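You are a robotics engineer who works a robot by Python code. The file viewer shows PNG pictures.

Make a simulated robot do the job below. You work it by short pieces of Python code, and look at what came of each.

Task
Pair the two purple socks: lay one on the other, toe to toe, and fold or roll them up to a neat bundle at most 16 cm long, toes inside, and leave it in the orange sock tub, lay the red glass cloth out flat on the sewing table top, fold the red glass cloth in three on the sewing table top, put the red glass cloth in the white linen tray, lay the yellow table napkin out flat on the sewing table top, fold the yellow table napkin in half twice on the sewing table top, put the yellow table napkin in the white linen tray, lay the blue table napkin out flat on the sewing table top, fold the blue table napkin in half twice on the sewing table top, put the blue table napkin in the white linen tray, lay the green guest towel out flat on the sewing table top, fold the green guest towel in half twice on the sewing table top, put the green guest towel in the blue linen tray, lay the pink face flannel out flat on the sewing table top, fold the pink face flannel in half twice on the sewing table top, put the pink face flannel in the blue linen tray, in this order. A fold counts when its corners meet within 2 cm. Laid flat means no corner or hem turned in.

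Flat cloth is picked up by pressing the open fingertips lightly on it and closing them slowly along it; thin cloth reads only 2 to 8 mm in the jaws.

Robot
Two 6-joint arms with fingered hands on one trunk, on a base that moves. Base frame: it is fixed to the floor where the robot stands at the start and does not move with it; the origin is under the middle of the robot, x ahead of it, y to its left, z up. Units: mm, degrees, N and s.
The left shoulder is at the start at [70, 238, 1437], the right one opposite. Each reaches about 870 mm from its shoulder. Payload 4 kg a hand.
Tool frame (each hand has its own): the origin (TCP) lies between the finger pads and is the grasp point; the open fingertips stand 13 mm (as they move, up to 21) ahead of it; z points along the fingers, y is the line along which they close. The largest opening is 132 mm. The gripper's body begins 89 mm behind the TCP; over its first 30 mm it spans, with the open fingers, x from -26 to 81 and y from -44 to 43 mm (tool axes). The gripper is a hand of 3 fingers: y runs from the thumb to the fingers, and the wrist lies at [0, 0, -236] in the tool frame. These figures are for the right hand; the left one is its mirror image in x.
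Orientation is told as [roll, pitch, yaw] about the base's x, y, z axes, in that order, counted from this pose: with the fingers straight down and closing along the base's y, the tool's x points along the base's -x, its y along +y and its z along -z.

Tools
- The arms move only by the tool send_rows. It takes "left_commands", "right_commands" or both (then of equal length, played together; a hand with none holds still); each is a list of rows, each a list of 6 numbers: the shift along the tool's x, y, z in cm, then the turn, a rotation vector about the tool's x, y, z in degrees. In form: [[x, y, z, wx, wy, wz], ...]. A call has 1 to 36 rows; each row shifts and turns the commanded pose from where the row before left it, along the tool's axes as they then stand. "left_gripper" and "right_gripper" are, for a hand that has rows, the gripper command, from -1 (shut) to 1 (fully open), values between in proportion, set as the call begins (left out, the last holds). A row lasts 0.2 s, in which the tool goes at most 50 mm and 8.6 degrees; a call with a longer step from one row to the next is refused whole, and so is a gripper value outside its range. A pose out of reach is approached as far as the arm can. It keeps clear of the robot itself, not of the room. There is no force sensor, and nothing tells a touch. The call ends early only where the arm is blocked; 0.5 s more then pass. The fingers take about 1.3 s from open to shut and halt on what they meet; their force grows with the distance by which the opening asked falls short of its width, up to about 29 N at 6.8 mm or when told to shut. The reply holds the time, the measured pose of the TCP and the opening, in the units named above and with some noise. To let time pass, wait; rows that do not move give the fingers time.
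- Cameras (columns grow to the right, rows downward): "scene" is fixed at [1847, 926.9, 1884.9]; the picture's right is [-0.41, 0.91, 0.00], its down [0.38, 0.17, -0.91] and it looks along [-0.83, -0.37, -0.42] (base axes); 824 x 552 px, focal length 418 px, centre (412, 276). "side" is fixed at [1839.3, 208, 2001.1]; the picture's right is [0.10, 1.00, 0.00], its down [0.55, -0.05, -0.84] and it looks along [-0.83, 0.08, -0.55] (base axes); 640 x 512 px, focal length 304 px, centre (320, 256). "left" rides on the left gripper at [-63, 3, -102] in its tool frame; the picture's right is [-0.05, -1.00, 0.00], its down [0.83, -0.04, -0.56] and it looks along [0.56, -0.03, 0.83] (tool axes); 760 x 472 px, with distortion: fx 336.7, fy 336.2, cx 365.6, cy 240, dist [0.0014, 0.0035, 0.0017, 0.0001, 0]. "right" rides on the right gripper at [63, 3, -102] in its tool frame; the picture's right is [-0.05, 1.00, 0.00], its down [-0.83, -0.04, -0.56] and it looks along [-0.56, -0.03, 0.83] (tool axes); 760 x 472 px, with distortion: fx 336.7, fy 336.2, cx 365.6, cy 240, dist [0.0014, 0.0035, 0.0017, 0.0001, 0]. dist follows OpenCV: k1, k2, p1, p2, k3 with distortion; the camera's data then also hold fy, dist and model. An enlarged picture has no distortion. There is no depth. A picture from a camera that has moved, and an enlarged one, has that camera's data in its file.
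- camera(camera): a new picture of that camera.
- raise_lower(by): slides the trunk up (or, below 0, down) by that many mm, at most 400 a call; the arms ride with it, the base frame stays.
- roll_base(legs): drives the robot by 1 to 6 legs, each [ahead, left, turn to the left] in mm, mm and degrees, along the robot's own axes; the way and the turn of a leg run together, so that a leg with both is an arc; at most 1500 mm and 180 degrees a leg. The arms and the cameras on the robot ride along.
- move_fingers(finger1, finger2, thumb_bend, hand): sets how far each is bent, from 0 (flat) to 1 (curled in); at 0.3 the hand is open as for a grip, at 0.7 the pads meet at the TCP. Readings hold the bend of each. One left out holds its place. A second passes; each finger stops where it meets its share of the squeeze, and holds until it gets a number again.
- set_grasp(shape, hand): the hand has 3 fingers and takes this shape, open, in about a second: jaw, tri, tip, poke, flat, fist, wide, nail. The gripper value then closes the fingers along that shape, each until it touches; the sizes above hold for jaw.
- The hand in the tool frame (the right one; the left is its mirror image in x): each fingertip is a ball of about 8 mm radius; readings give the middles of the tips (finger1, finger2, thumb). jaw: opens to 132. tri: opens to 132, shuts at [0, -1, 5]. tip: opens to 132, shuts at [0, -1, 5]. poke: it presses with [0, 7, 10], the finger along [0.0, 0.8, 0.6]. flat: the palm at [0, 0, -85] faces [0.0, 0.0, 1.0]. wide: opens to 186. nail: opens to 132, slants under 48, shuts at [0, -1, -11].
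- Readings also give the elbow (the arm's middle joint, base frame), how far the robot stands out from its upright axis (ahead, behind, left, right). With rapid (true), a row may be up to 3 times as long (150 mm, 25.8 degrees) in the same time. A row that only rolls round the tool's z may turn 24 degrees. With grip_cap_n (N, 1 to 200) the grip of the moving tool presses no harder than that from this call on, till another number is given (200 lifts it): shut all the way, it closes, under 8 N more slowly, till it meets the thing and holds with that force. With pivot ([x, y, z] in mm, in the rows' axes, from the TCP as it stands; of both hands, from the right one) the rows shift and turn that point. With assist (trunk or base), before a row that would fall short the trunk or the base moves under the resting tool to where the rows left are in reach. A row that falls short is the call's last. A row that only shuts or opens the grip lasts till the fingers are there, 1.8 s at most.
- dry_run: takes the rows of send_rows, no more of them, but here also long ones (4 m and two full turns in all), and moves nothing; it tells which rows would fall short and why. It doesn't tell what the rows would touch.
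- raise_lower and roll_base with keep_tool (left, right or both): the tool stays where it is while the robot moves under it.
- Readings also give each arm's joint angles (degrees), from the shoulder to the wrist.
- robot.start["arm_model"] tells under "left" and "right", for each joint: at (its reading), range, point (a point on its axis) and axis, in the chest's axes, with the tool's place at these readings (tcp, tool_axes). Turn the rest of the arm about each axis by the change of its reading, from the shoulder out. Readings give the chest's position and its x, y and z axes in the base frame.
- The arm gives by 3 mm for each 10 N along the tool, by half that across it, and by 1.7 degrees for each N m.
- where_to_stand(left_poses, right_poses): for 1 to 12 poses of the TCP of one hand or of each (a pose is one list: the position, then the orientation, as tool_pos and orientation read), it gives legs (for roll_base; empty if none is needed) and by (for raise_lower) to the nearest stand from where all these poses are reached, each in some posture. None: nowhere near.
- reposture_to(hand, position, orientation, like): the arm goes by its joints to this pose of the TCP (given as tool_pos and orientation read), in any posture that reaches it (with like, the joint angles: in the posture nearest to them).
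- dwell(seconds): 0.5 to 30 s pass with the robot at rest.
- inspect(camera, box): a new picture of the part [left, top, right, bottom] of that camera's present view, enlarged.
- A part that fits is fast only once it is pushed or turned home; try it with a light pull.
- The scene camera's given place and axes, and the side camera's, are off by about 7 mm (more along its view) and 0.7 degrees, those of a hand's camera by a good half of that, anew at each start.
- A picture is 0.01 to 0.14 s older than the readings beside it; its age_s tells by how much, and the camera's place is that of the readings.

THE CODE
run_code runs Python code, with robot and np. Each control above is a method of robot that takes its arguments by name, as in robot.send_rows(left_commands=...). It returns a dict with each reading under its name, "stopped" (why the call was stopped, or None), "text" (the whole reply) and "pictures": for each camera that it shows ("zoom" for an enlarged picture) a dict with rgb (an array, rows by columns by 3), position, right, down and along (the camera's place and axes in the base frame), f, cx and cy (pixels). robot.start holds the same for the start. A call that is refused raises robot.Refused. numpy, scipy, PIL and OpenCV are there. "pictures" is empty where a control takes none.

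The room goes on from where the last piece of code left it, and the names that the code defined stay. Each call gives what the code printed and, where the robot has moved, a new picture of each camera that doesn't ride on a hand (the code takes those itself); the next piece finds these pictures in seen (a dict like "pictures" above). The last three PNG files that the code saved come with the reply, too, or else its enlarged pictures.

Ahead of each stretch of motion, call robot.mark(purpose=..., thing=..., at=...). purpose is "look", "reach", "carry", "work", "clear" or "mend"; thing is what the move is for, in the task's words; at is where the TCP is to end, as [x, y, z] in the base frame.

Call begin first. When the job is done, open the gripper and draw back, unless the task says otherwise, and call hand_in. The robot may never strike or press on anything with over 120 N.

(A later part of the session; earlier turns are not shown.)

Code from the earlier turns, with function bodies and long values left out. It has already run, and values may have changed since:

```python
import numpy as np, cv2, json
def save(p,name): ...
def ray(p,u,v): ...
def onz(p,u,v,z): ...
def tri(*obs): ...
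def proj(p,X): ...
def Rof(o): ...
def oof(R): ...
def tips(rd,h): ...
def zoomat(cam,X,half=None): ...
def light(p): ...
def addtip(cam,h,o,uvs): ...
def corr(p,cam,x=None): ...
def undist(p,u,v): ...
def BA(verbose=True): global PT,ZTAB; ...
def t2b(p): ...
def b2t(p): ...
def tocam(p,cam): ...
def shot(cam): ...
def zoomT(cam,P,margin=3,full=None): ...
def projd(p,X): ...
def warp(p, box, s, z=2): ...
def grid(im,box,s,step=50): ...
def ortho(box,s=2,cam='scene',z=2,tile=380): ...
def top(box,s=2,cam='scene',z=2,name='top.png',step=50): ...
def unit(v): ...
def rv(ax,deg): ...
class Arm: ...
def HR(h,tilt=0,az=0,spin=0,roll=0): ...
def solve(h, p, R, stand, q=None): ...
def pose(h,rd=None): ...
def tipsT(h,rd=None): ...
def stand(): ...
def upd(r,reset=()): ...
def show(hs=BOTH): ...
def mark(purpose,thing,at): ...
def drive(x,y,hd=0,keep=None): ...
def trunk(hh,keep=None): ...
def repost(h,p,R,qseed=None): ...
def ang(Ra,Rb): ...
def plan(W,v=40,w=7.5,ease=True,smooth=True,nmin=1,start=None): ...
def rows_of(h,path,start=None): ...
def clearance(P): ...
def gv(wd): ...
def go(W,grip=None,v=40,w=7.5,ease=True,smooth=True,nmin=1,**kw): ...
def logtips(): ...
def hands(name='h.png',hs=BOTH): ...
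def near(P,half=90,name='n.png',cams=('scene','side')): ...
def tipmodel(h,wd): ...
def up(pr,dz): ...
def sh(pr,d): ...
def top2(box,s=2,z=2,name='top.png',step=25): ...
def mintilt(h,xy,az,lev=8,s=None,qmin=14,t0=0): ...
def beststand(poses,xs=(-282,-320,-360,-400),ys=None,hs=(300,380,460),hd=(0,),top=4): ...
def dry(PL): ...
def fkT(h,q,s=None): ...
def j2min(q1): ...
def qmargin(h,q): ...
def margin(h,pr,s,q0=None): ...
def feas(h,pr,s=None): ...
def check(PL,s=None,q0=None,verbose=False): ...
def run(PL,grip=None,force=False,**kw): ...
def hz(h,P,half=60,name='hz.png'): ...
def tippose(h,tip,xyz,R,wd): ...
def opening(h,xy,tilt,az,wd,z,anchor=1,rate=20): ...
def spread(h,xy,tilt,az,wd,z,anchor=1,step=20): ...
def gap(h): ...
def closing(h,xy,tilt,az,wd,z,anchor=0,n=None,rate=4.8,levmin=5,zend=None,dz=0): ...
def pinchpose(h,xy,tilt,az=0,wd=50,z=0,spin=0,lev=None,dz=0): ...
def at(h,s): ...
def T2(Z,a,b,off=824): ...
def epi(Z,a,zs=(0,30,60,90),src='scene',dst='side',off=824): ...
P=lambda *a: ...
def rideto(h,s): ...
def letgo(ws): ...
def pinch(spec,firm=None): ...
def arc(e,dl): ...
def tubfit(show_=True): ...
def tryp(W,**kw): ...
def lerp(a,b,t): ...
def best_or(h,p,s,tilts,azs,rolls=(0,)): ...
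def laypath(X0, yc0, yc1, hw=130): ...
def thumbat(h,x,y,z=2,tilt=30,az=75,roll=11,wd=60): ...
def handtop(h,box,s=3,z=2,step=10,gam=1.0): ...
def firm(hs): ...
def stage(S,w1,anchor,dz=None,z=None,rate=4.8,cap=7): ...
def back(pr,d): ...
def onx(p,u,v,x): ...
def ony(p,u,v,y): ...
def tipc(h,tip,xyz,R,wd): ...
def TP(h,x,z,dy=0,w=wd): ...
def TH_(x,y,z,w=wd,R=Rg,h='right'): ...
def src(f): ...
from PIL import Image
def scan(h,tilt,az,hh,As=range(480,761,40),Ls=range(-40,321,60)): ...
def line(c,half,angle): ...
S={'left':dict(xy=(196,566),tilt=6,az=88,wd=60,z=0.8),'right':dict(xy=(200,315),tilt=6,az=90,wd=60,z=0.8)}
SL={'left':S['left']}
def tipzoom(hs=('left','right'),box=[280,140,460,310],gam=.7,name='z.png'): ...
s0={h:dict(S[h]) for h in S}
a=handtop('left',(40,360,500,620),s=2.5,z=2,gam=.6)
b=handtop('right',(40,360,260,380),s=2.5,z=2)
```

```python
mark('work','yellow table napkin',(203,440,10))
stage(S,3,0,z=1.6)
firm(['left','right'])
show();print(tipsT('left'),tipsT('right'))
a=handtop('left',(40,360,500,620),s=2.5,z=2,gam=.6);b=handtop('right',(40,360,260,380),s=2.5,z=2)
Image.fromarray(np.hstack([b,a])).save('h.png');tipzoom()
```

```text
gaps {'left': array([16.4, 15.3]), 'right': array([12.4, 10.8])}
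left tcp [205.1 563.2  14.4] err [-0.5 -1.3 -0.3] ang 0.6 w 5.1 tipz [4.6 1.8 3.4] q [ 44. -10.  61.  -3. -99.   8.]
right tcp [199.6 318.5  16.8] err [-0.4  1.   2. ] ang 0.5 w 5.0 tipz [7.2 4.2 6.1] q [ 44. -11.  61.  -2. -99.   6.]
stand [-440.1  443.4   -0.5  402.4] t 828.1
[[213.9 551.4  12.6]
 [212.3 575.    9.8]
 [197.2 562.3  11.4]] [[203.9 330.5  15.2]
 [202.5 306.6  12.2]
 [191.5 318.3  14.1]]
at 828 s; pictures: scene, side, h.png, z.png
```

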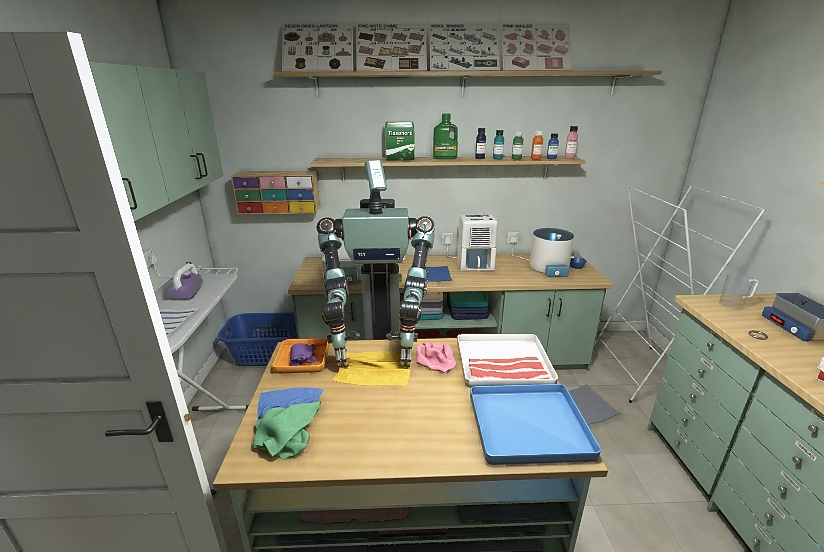

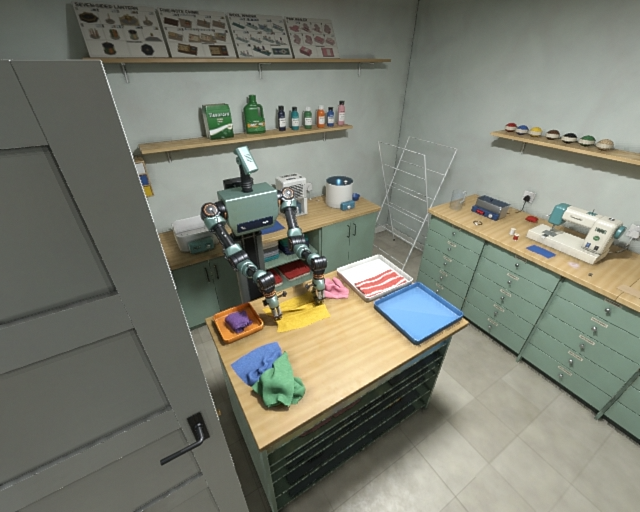

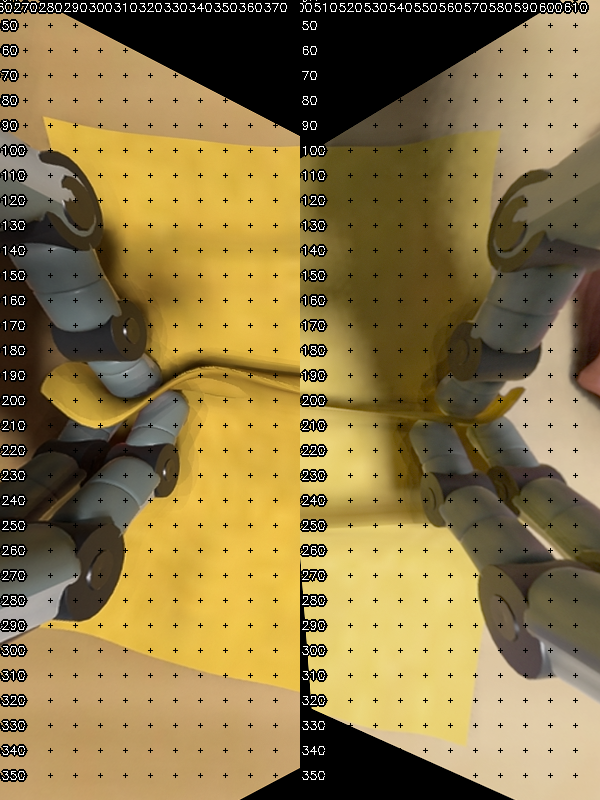

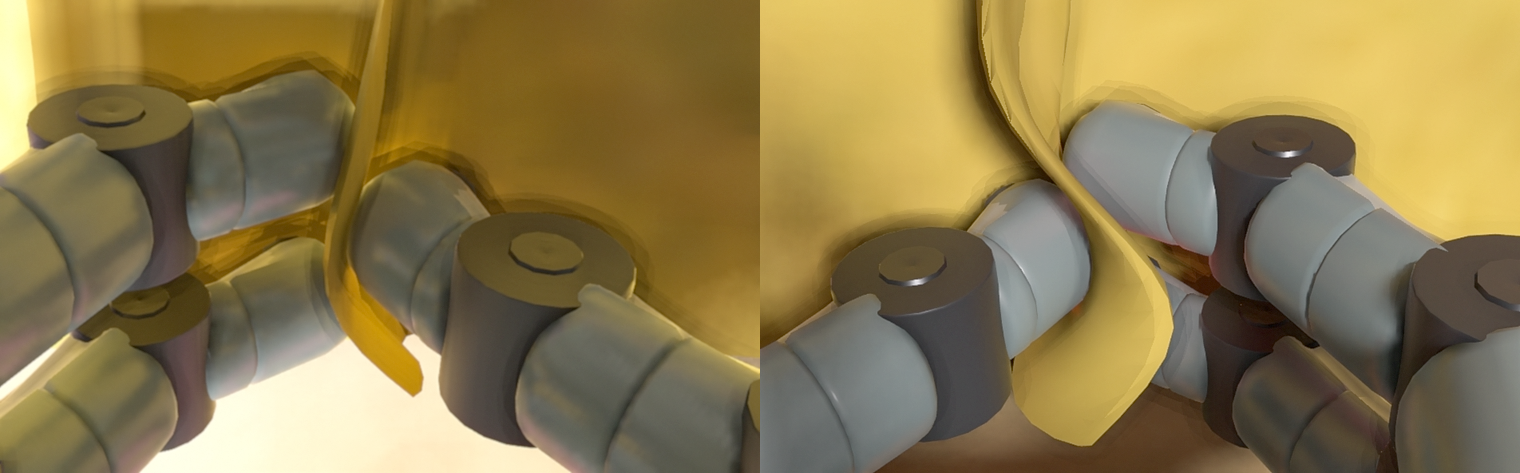

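```python
mark('mend','yellow table napkin',(195,564,10))
SL={'left':S['left']};S['left']['wd']=5
stage(SL,29,-1,dz=1.0,z=0.6,rate=13,cap=200)
show(['left']);print(tipsT('left'))
a=handtop('left',(40,360,500,620),s=2.5,z=2,gam=.6);b=handtop('right',(40,360,260,380),s=2.5,z=2)
Image.fromarray(np.hstack([b,a])).save('h.png');tipzoom(('left',));Z=near([(198,500,15)],110,'y0.png')
```

```text
left tcp [194.3 565.   17.8] err [0.6 1.  3.5] ang 0.2 w 32.5 tipz [7.3 4.8 5.1] q [  43.  -10.   63.   -2. -101.    8.]
stand [-440.5  443.3   -0.5  402.6] t 829.3
[[218.6 553.5  15.3]
 [217.9 577.3  12.8]
 [171.9 563.3  13.1]]
at 829 s; pictures: scene, side, h.png, z.png, y0.png
```

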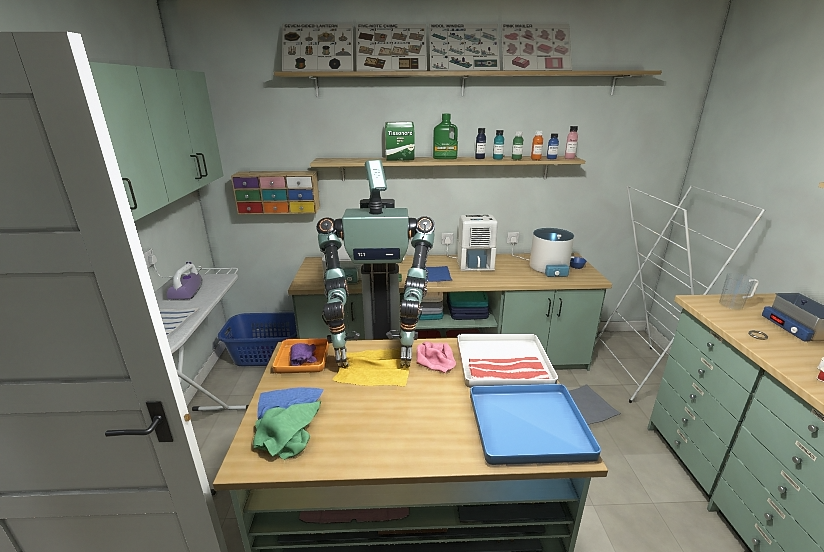

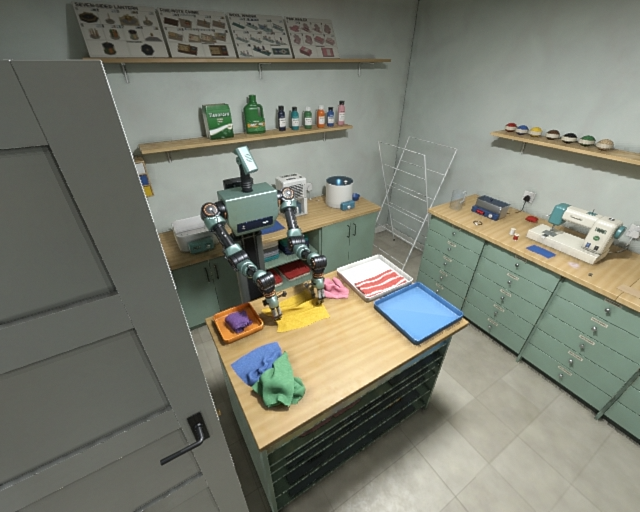

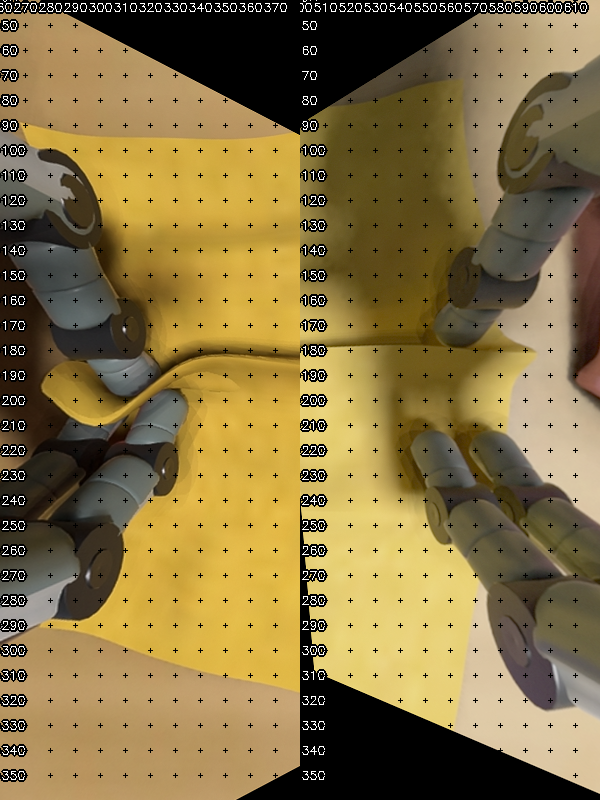

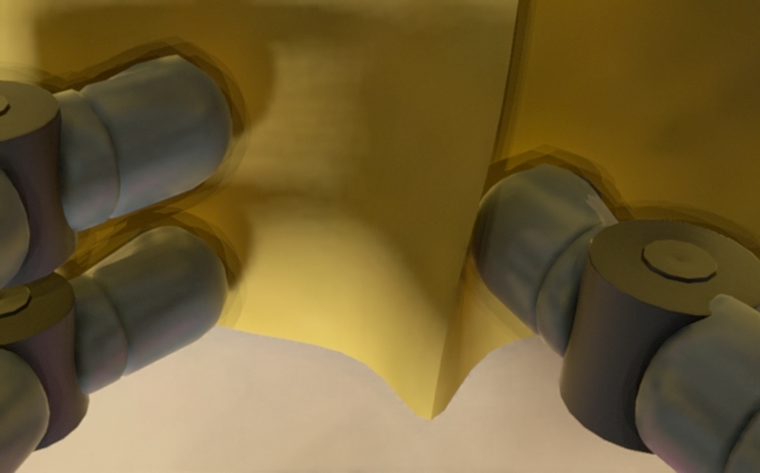

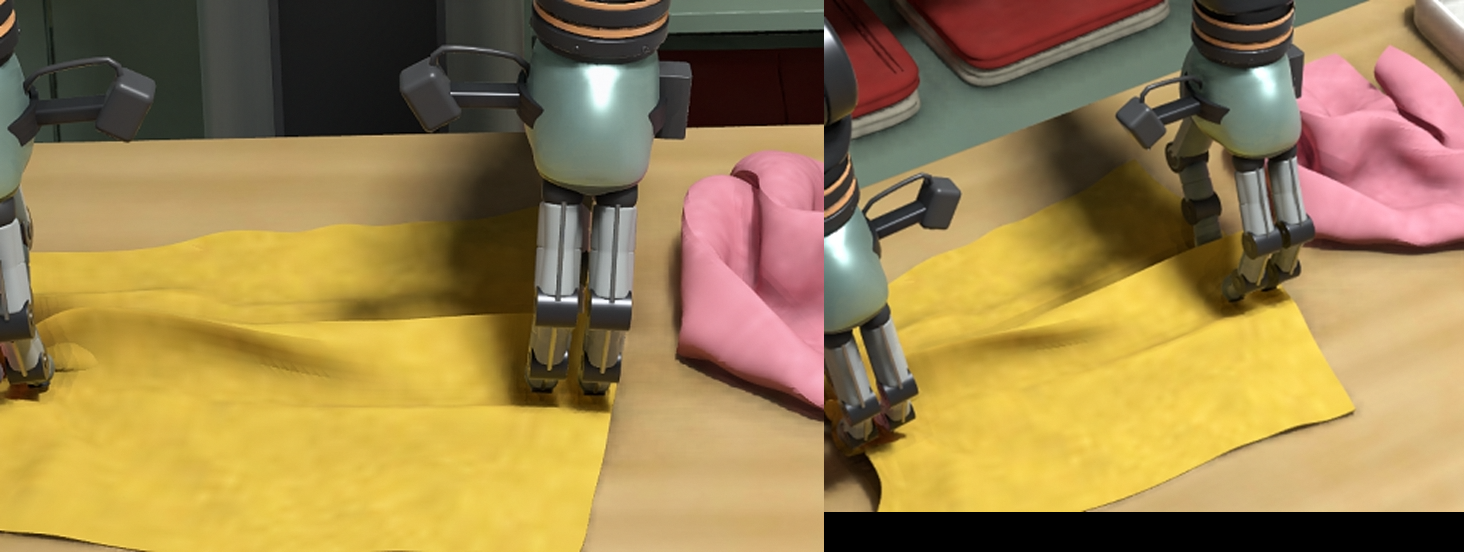

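```python
mark('work','yellow table napkin',(183,564,10))
S['left']['wd']=31
SL={'left':S['left']}
stage(SL,13,1,dz=-0.5,z=1.0)
show(['left']);print(tipsT('left'))
a=handtop('left',(40,360,500,620),s=2.5,z=2,gam=.6);b=handtop('right',(40,360,260,380),s=2.5,z=2)
Image.fromarray(np.hstack([b,a])).save('h.png');tipzoom(('left',))
```

```text
left tcp [185.4 563.6  14.8] err [ 0.7 -0.2  0.7] ang 0.5 w 14.9 tipz [5.2 2.3 5.7] q [  41.  -11.   66.   -3. -103.    8.]
stand [-440.   443.4   -0.5  402.5] t 830.9
[[196.3 551.1  13.2]
 [198.1 576.1  10.3]
 [175.5 562.9  13.7]]
at 831 s; pictures: scene, side, h.png, z.png
```

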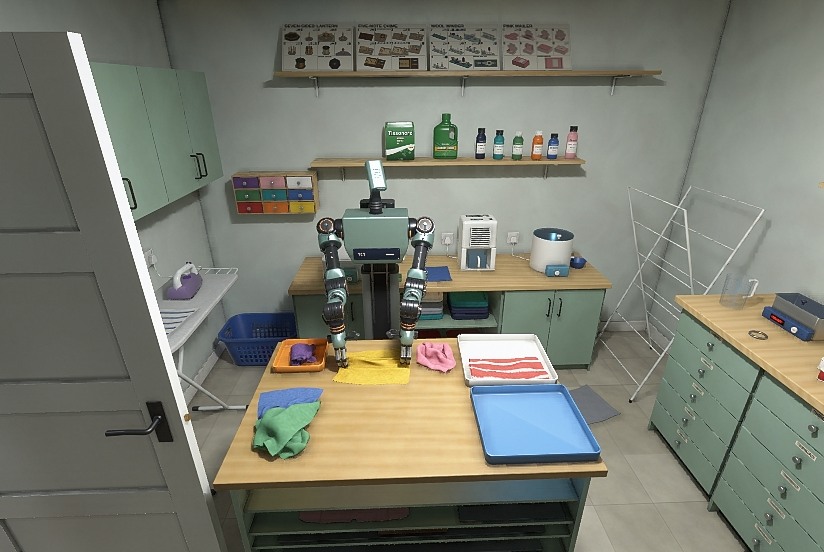

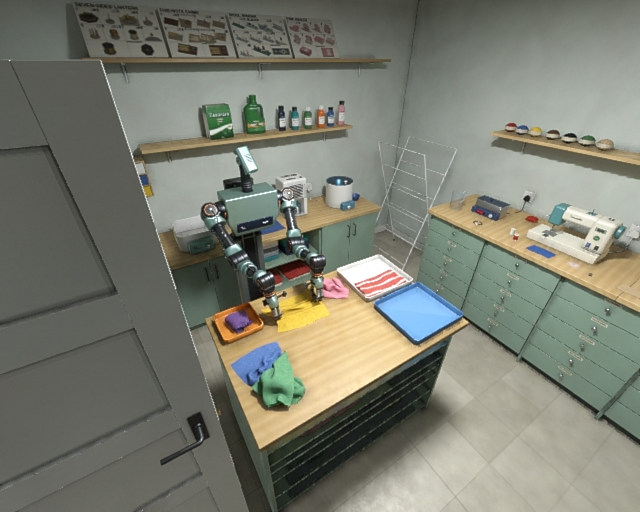

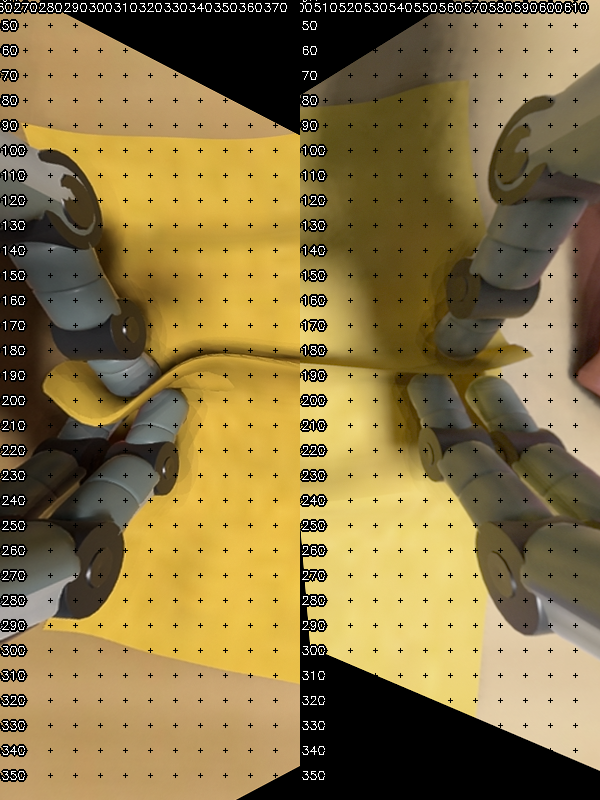

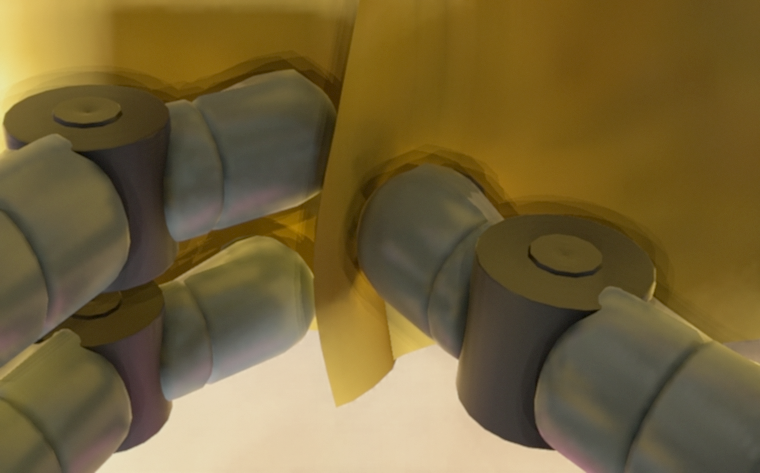

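```python
top2((20,380,250,610),s=2,z=2,name='top.png')
```

```text
at 831 s; pictures: top.png
```

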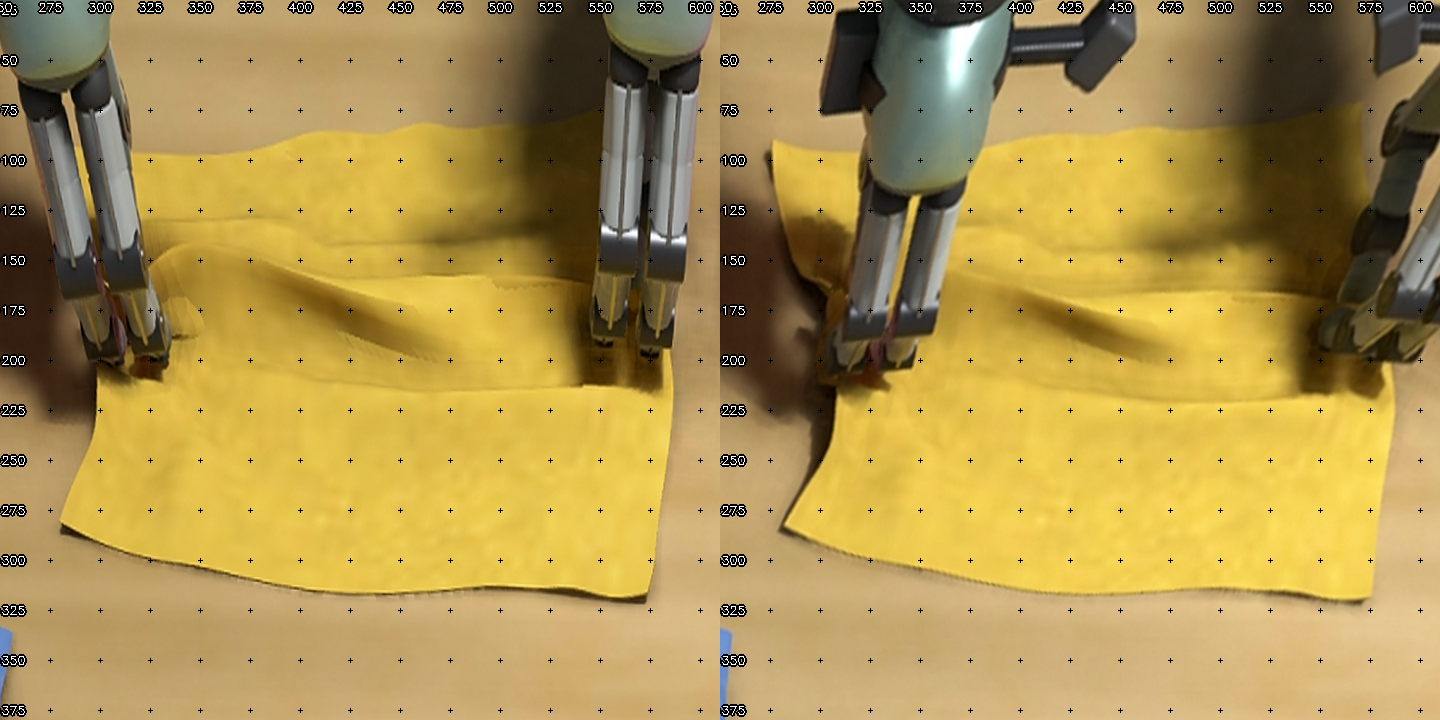

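```python
mark('mend','yellow table napkin',(190,564,10))
SL={'left':S['left']}
stage(SL,60,0,dz=0,z=0.6,rate=13,cap=200)
show(['left']);print(tipsT('left'))
a=handtop('left',(40,360,480,620),s=2.5,z=2,gam=.6)
Image.fromarray(a).save('h.png');tipzoom(('left',),box=[240,120,500,320]);top2((20,380,250,610),s=2,z=2,name='top.png')
```

```text
left tcp [185.  563.3  14.9] err [ 0.1 -0.5  1.1] ang 0.4 w 44.3 tipz [4.4 2.7 3.2] q [  43.  -10.   63.   -2. -103.    9.]
stand [-440.1  443.4   -0.5  402.5] t 832.9
[[214.3 552.2  12.4]
 [211.9 575.4  10.7]
 [157.8 562.3  11.2]]
at 834 s; pictures: scene, side, h.png, z.png, top.png
```

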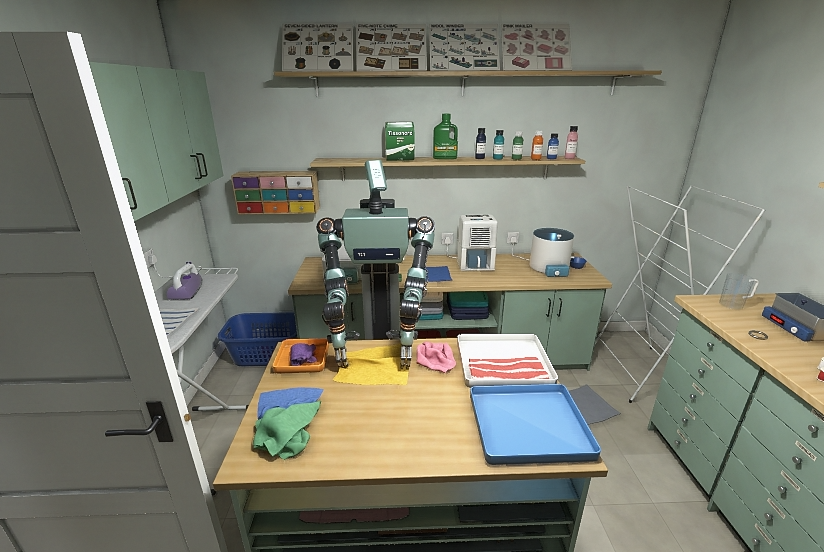

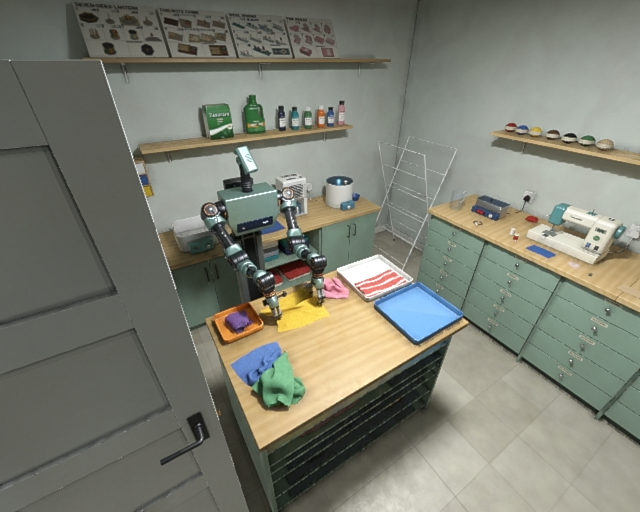

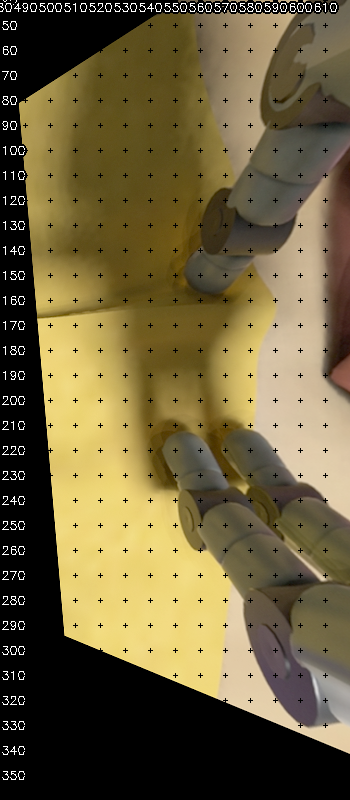

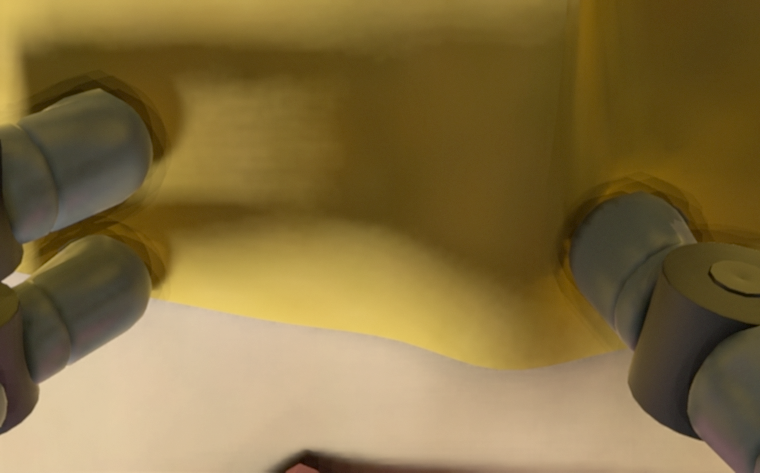

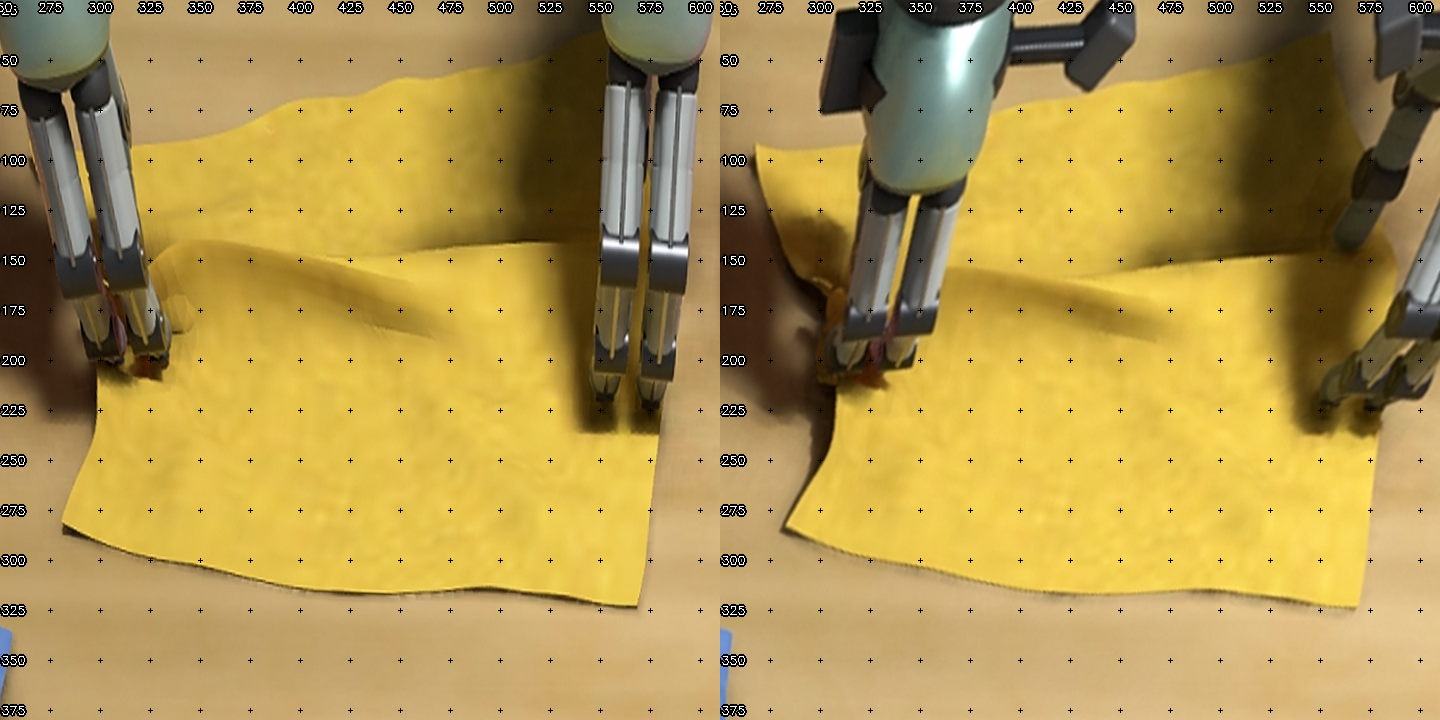

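```python
s0=dict(S['left'])
S['left'].update(xy=(190.5,560),wd=44,dz=0,z=0.8)
run({'left':[up(at('left',s0),10),up(at('left',s0),20)]})
run({'left':[up(at('left',S['left']),22),up(at('left',S['left']),20),up(at('left',S['left']),11),up(at('left',S['left']),4),at('left',S['left'])]},grip={'left':44},grip_cap_n=200)
print(tipsT('left'))
a0=handtop('left',(40,360,480,620),s=2.5,z=2,gam=.6)
SL={'left':S['left']}
mark('work','yellow table napkin',(190,560,10))
stage(SL,16,0,dz=0,z=0.8)
show(['left']);print(tipsT('left'))
a=handtop('left',(40,360,480,620),s=2.5,z=2,gam=.6)
Image.fromarray(np.hstack([a0,a])).save('h.png');tipzoom(('left',));top2((20,380,250,610),s=2,z=2,name='top.png')
```

```text
[[222.4 549.   13.3]
 [220.5 573.   12.4]
 [163.4 559.3  12.1]]
left tcp [189.9 559.7  14.9] err [-0.8 -0.8  0.9] ang 0.4 w 13.0 tipz [4.9 3.  4.1] q [  42.  -11.   64.   -3. -102.    8.]
stand [-440.6  443.4   -0.5  402.5] t 837.6
[[202.2 547.6  12.9]
 [203.4 572.1  11. ]
 [178.9 559.2  12.1]]
at 838 s; pictures: scene, side, h.png, z.png, top.png
```

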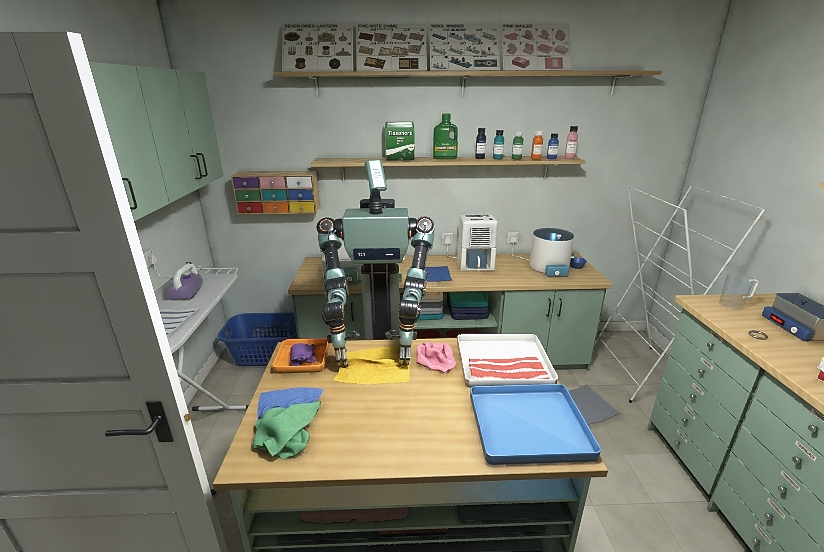

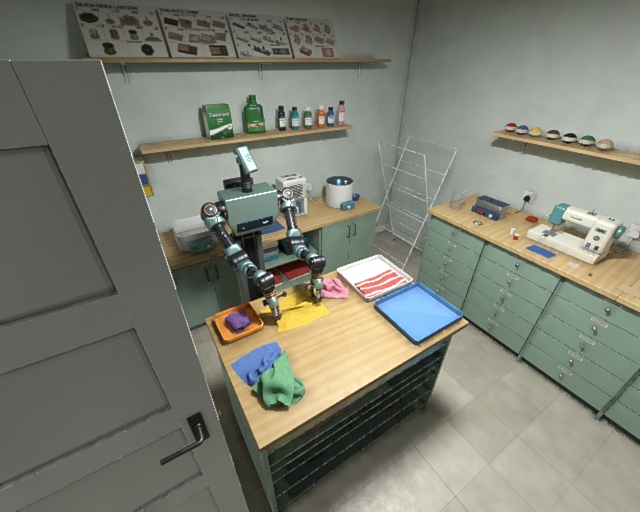

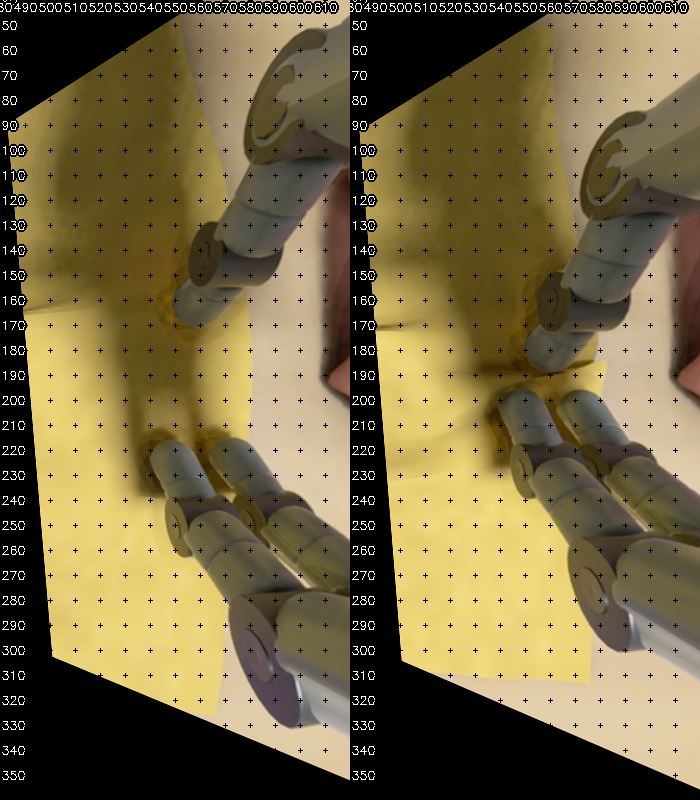

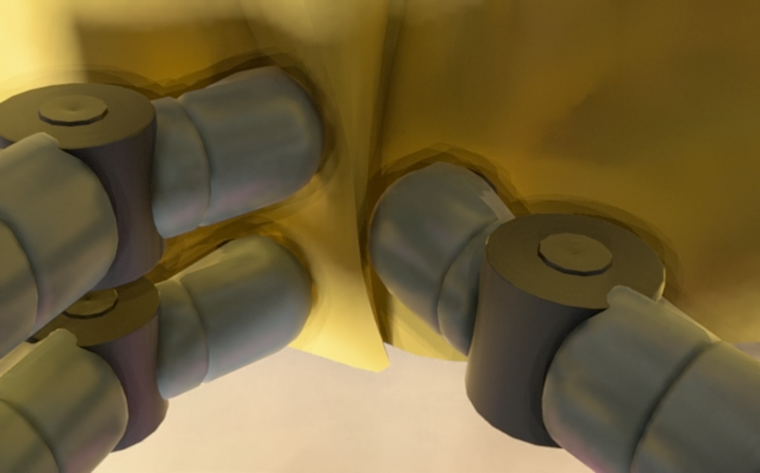

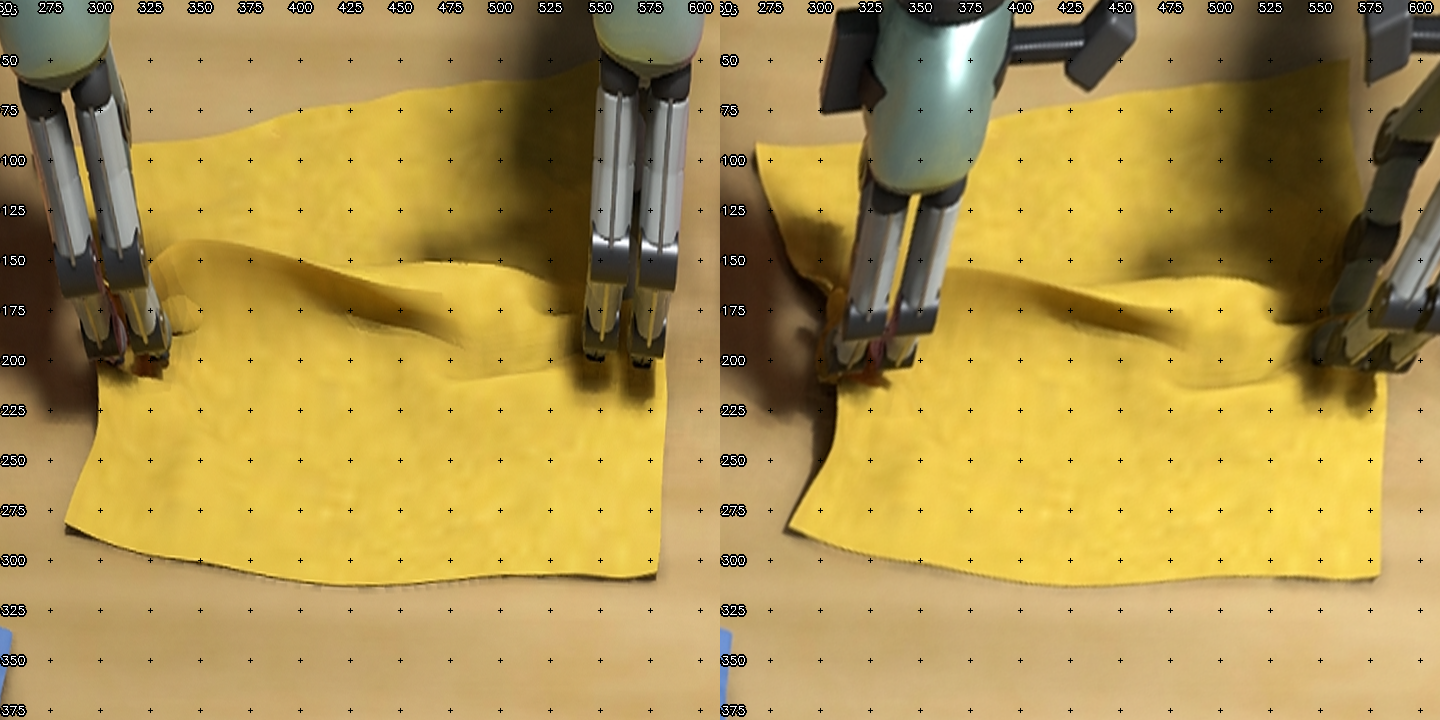

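```python
mark('mend','yellow table napkin',(195,560,10))
s0=dict(S['left'])
S['left'].update(xy=(182,560),wd=30,dz=0.6,z=0.6)
run({'left':[up(at('left',s0),8),up(at('left',s0),10)]})
run({'left':[up(at('left',S['left']),12),up(at('left',S['left']),12),up(at('left',S['left']),5),at('left',S['left'])]},grip={'left':30},grip_cap_n=200)
print(tipsT('left'))
a0=handtop('left',(40,360,480,620),s=2.5,z=2,gam=.6);tipzoom(('left',),name='z0.png')
SL={'left':S['left']}
stage(SL,12,-1,dz=0.6,z=0.8)
show(['left']);print(tipsT('left'))
a=handtop('left',(40,360,480,620),s=2.5,z=2,gam=.6)
Image.fromarray(np.hstack([a0,a])).save('h.png');tipzoom(('left',))
Image.fromarray(np.hstack([np.array(Image.open('z0.png')),np.array(Image.open('z.png'))])).save('z.png');top2((20,380,250,610),s=2,z=2,name='top.png')
```

```text
[[205.6 548.6  15. ]
 [205.1 573.   12.7]
 [159.7 558.9  12.1]]
left tcp [190.9 561.   15.7] err [-0.2  0.2  1.5] ang 0.2 w 10.7 tipz [6.  3.9 5.6] q [  41.  -11.   66.   -3. -101.    8.]
stand [-440.4  444.1   -0.5  401.4] t 841.3
[[201.8 548.6  14. ]
 [198.6 572.7  11.9]
 [182.2 560.5  13.6]]
at 841 s; pictures: scene, side, h.png, z.png, top.png
```

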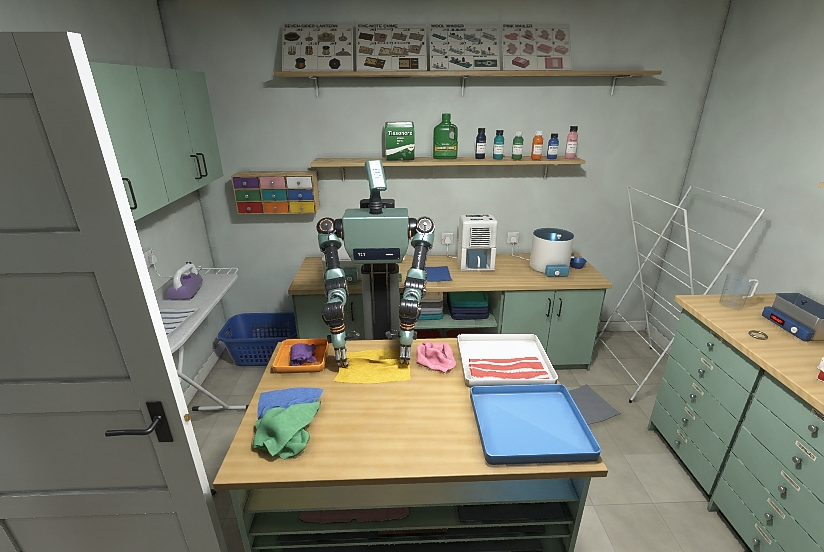

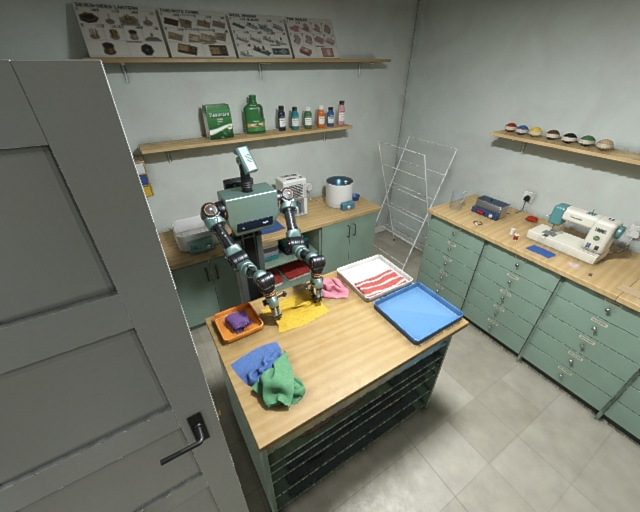

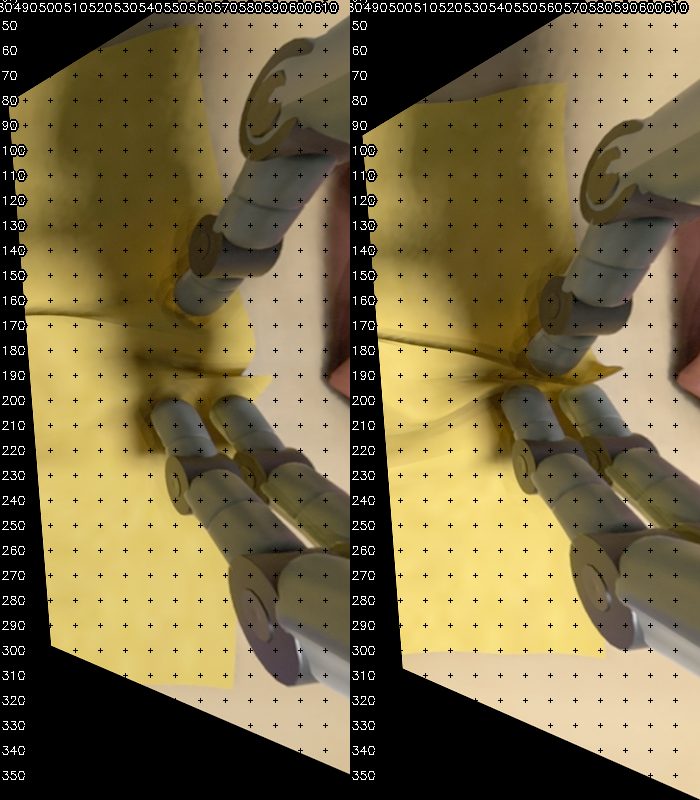

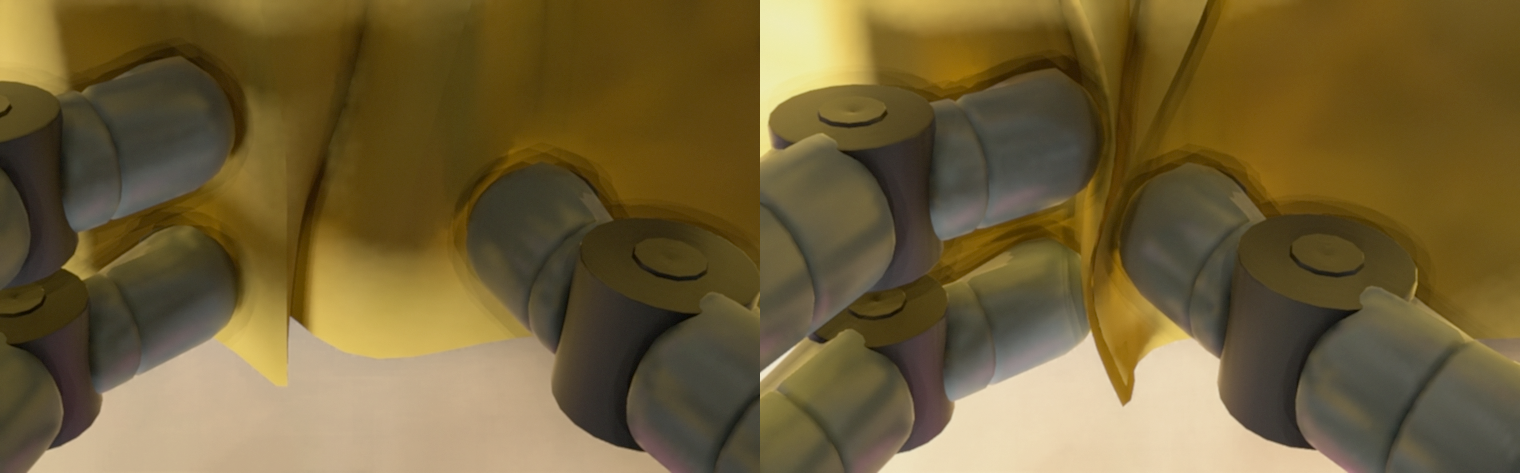

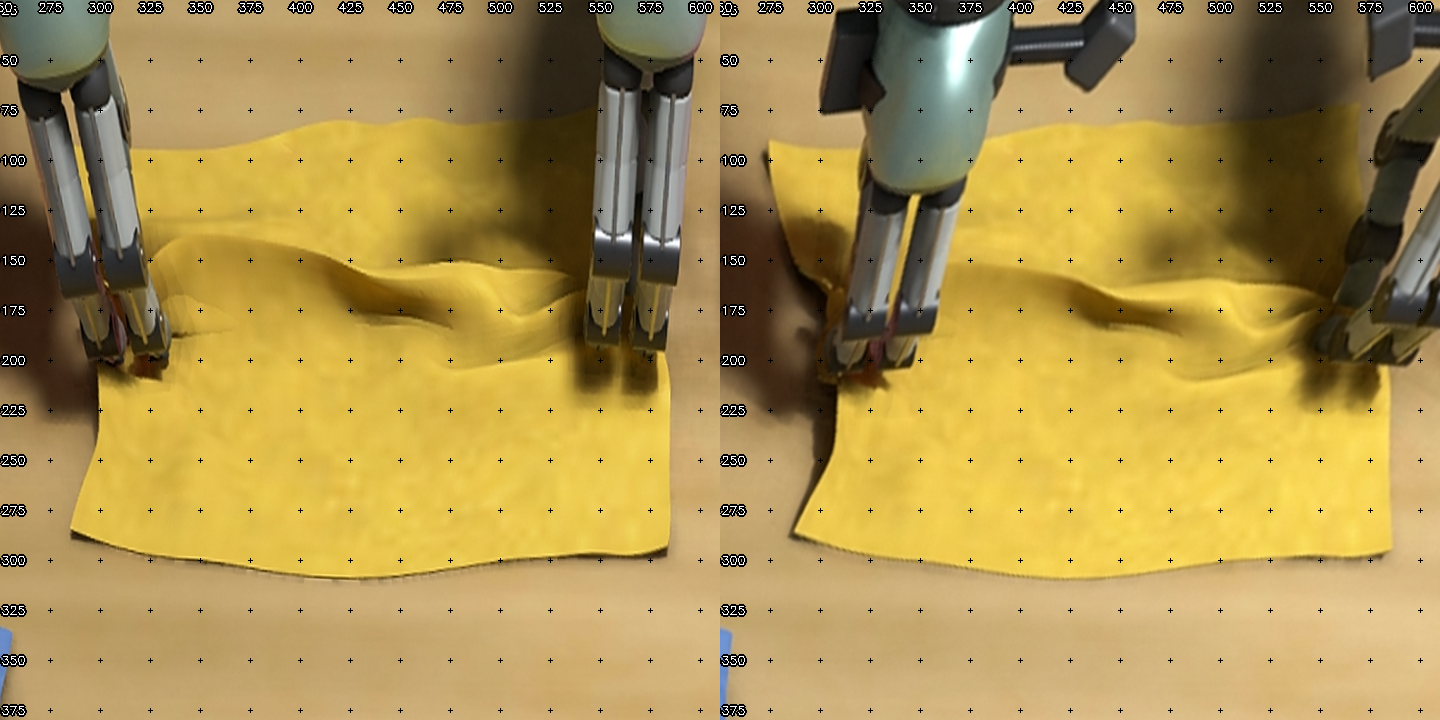

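```python
mark('work','yellow table napkin',(230,440,165))
stage(SL,4,0,z=2.0)
firm(['left'])
W={'left':[],'right':[]}
for x,z,t,r_ in [(198,55,10,0),(215,110,20,5),(248,160,28,12)]:
    W['left'].append(((x,560,z),HR('left',t,88,0,r_)));W['right'].append(((x,319,z),HR('right',t,88,0,r_)))
g,PL=tryp(W,v=18,w=6)
check(PL,verbose=True)
if g:
    run(PL);show();print(gap('left'),gap('right'))
    Z=near([(245,440,85)],150,'y0.png');hands(name='h.png')
```

```text
gaps {'left': array([12.2, 11.7])}
left rows 10 ikerr 0.0 clear 161 maxdq 4 min|q5| 102 margins [109.   6.  49. 136.   7. 161.] q [  55.   -1.   63.   28. -103.   10.]
right rows 10 ikerr 0.0 clear 167 maxdq 4 min|q5| 101 margins [111.   7.  48. 136.   8. 162.] q [  56.   -1.   61.   28. -102.    9.]
left tcp [247.1 559.6 159.7] err [-0.9 -0.4 -0.3] ang 0.4 w 5.5 tipz [156.  144.2 149.4] q [  54.   -1.   65.   27. -104.   10.]
right tcp [247.3 320.2 160.7] err [-0.7  1.2  0.7] ang 0.3 w 2.9 tipz [155.1 144.9 149.9] q [  55.   -1.   63.   27. -103.   10.]
stand [-439.1  444.6   -0.5  401.9] t 845.4
[12.2 11.7] [11.4 12.8]
at 846 s; pictures: scene, side, y0.png, h.png
```

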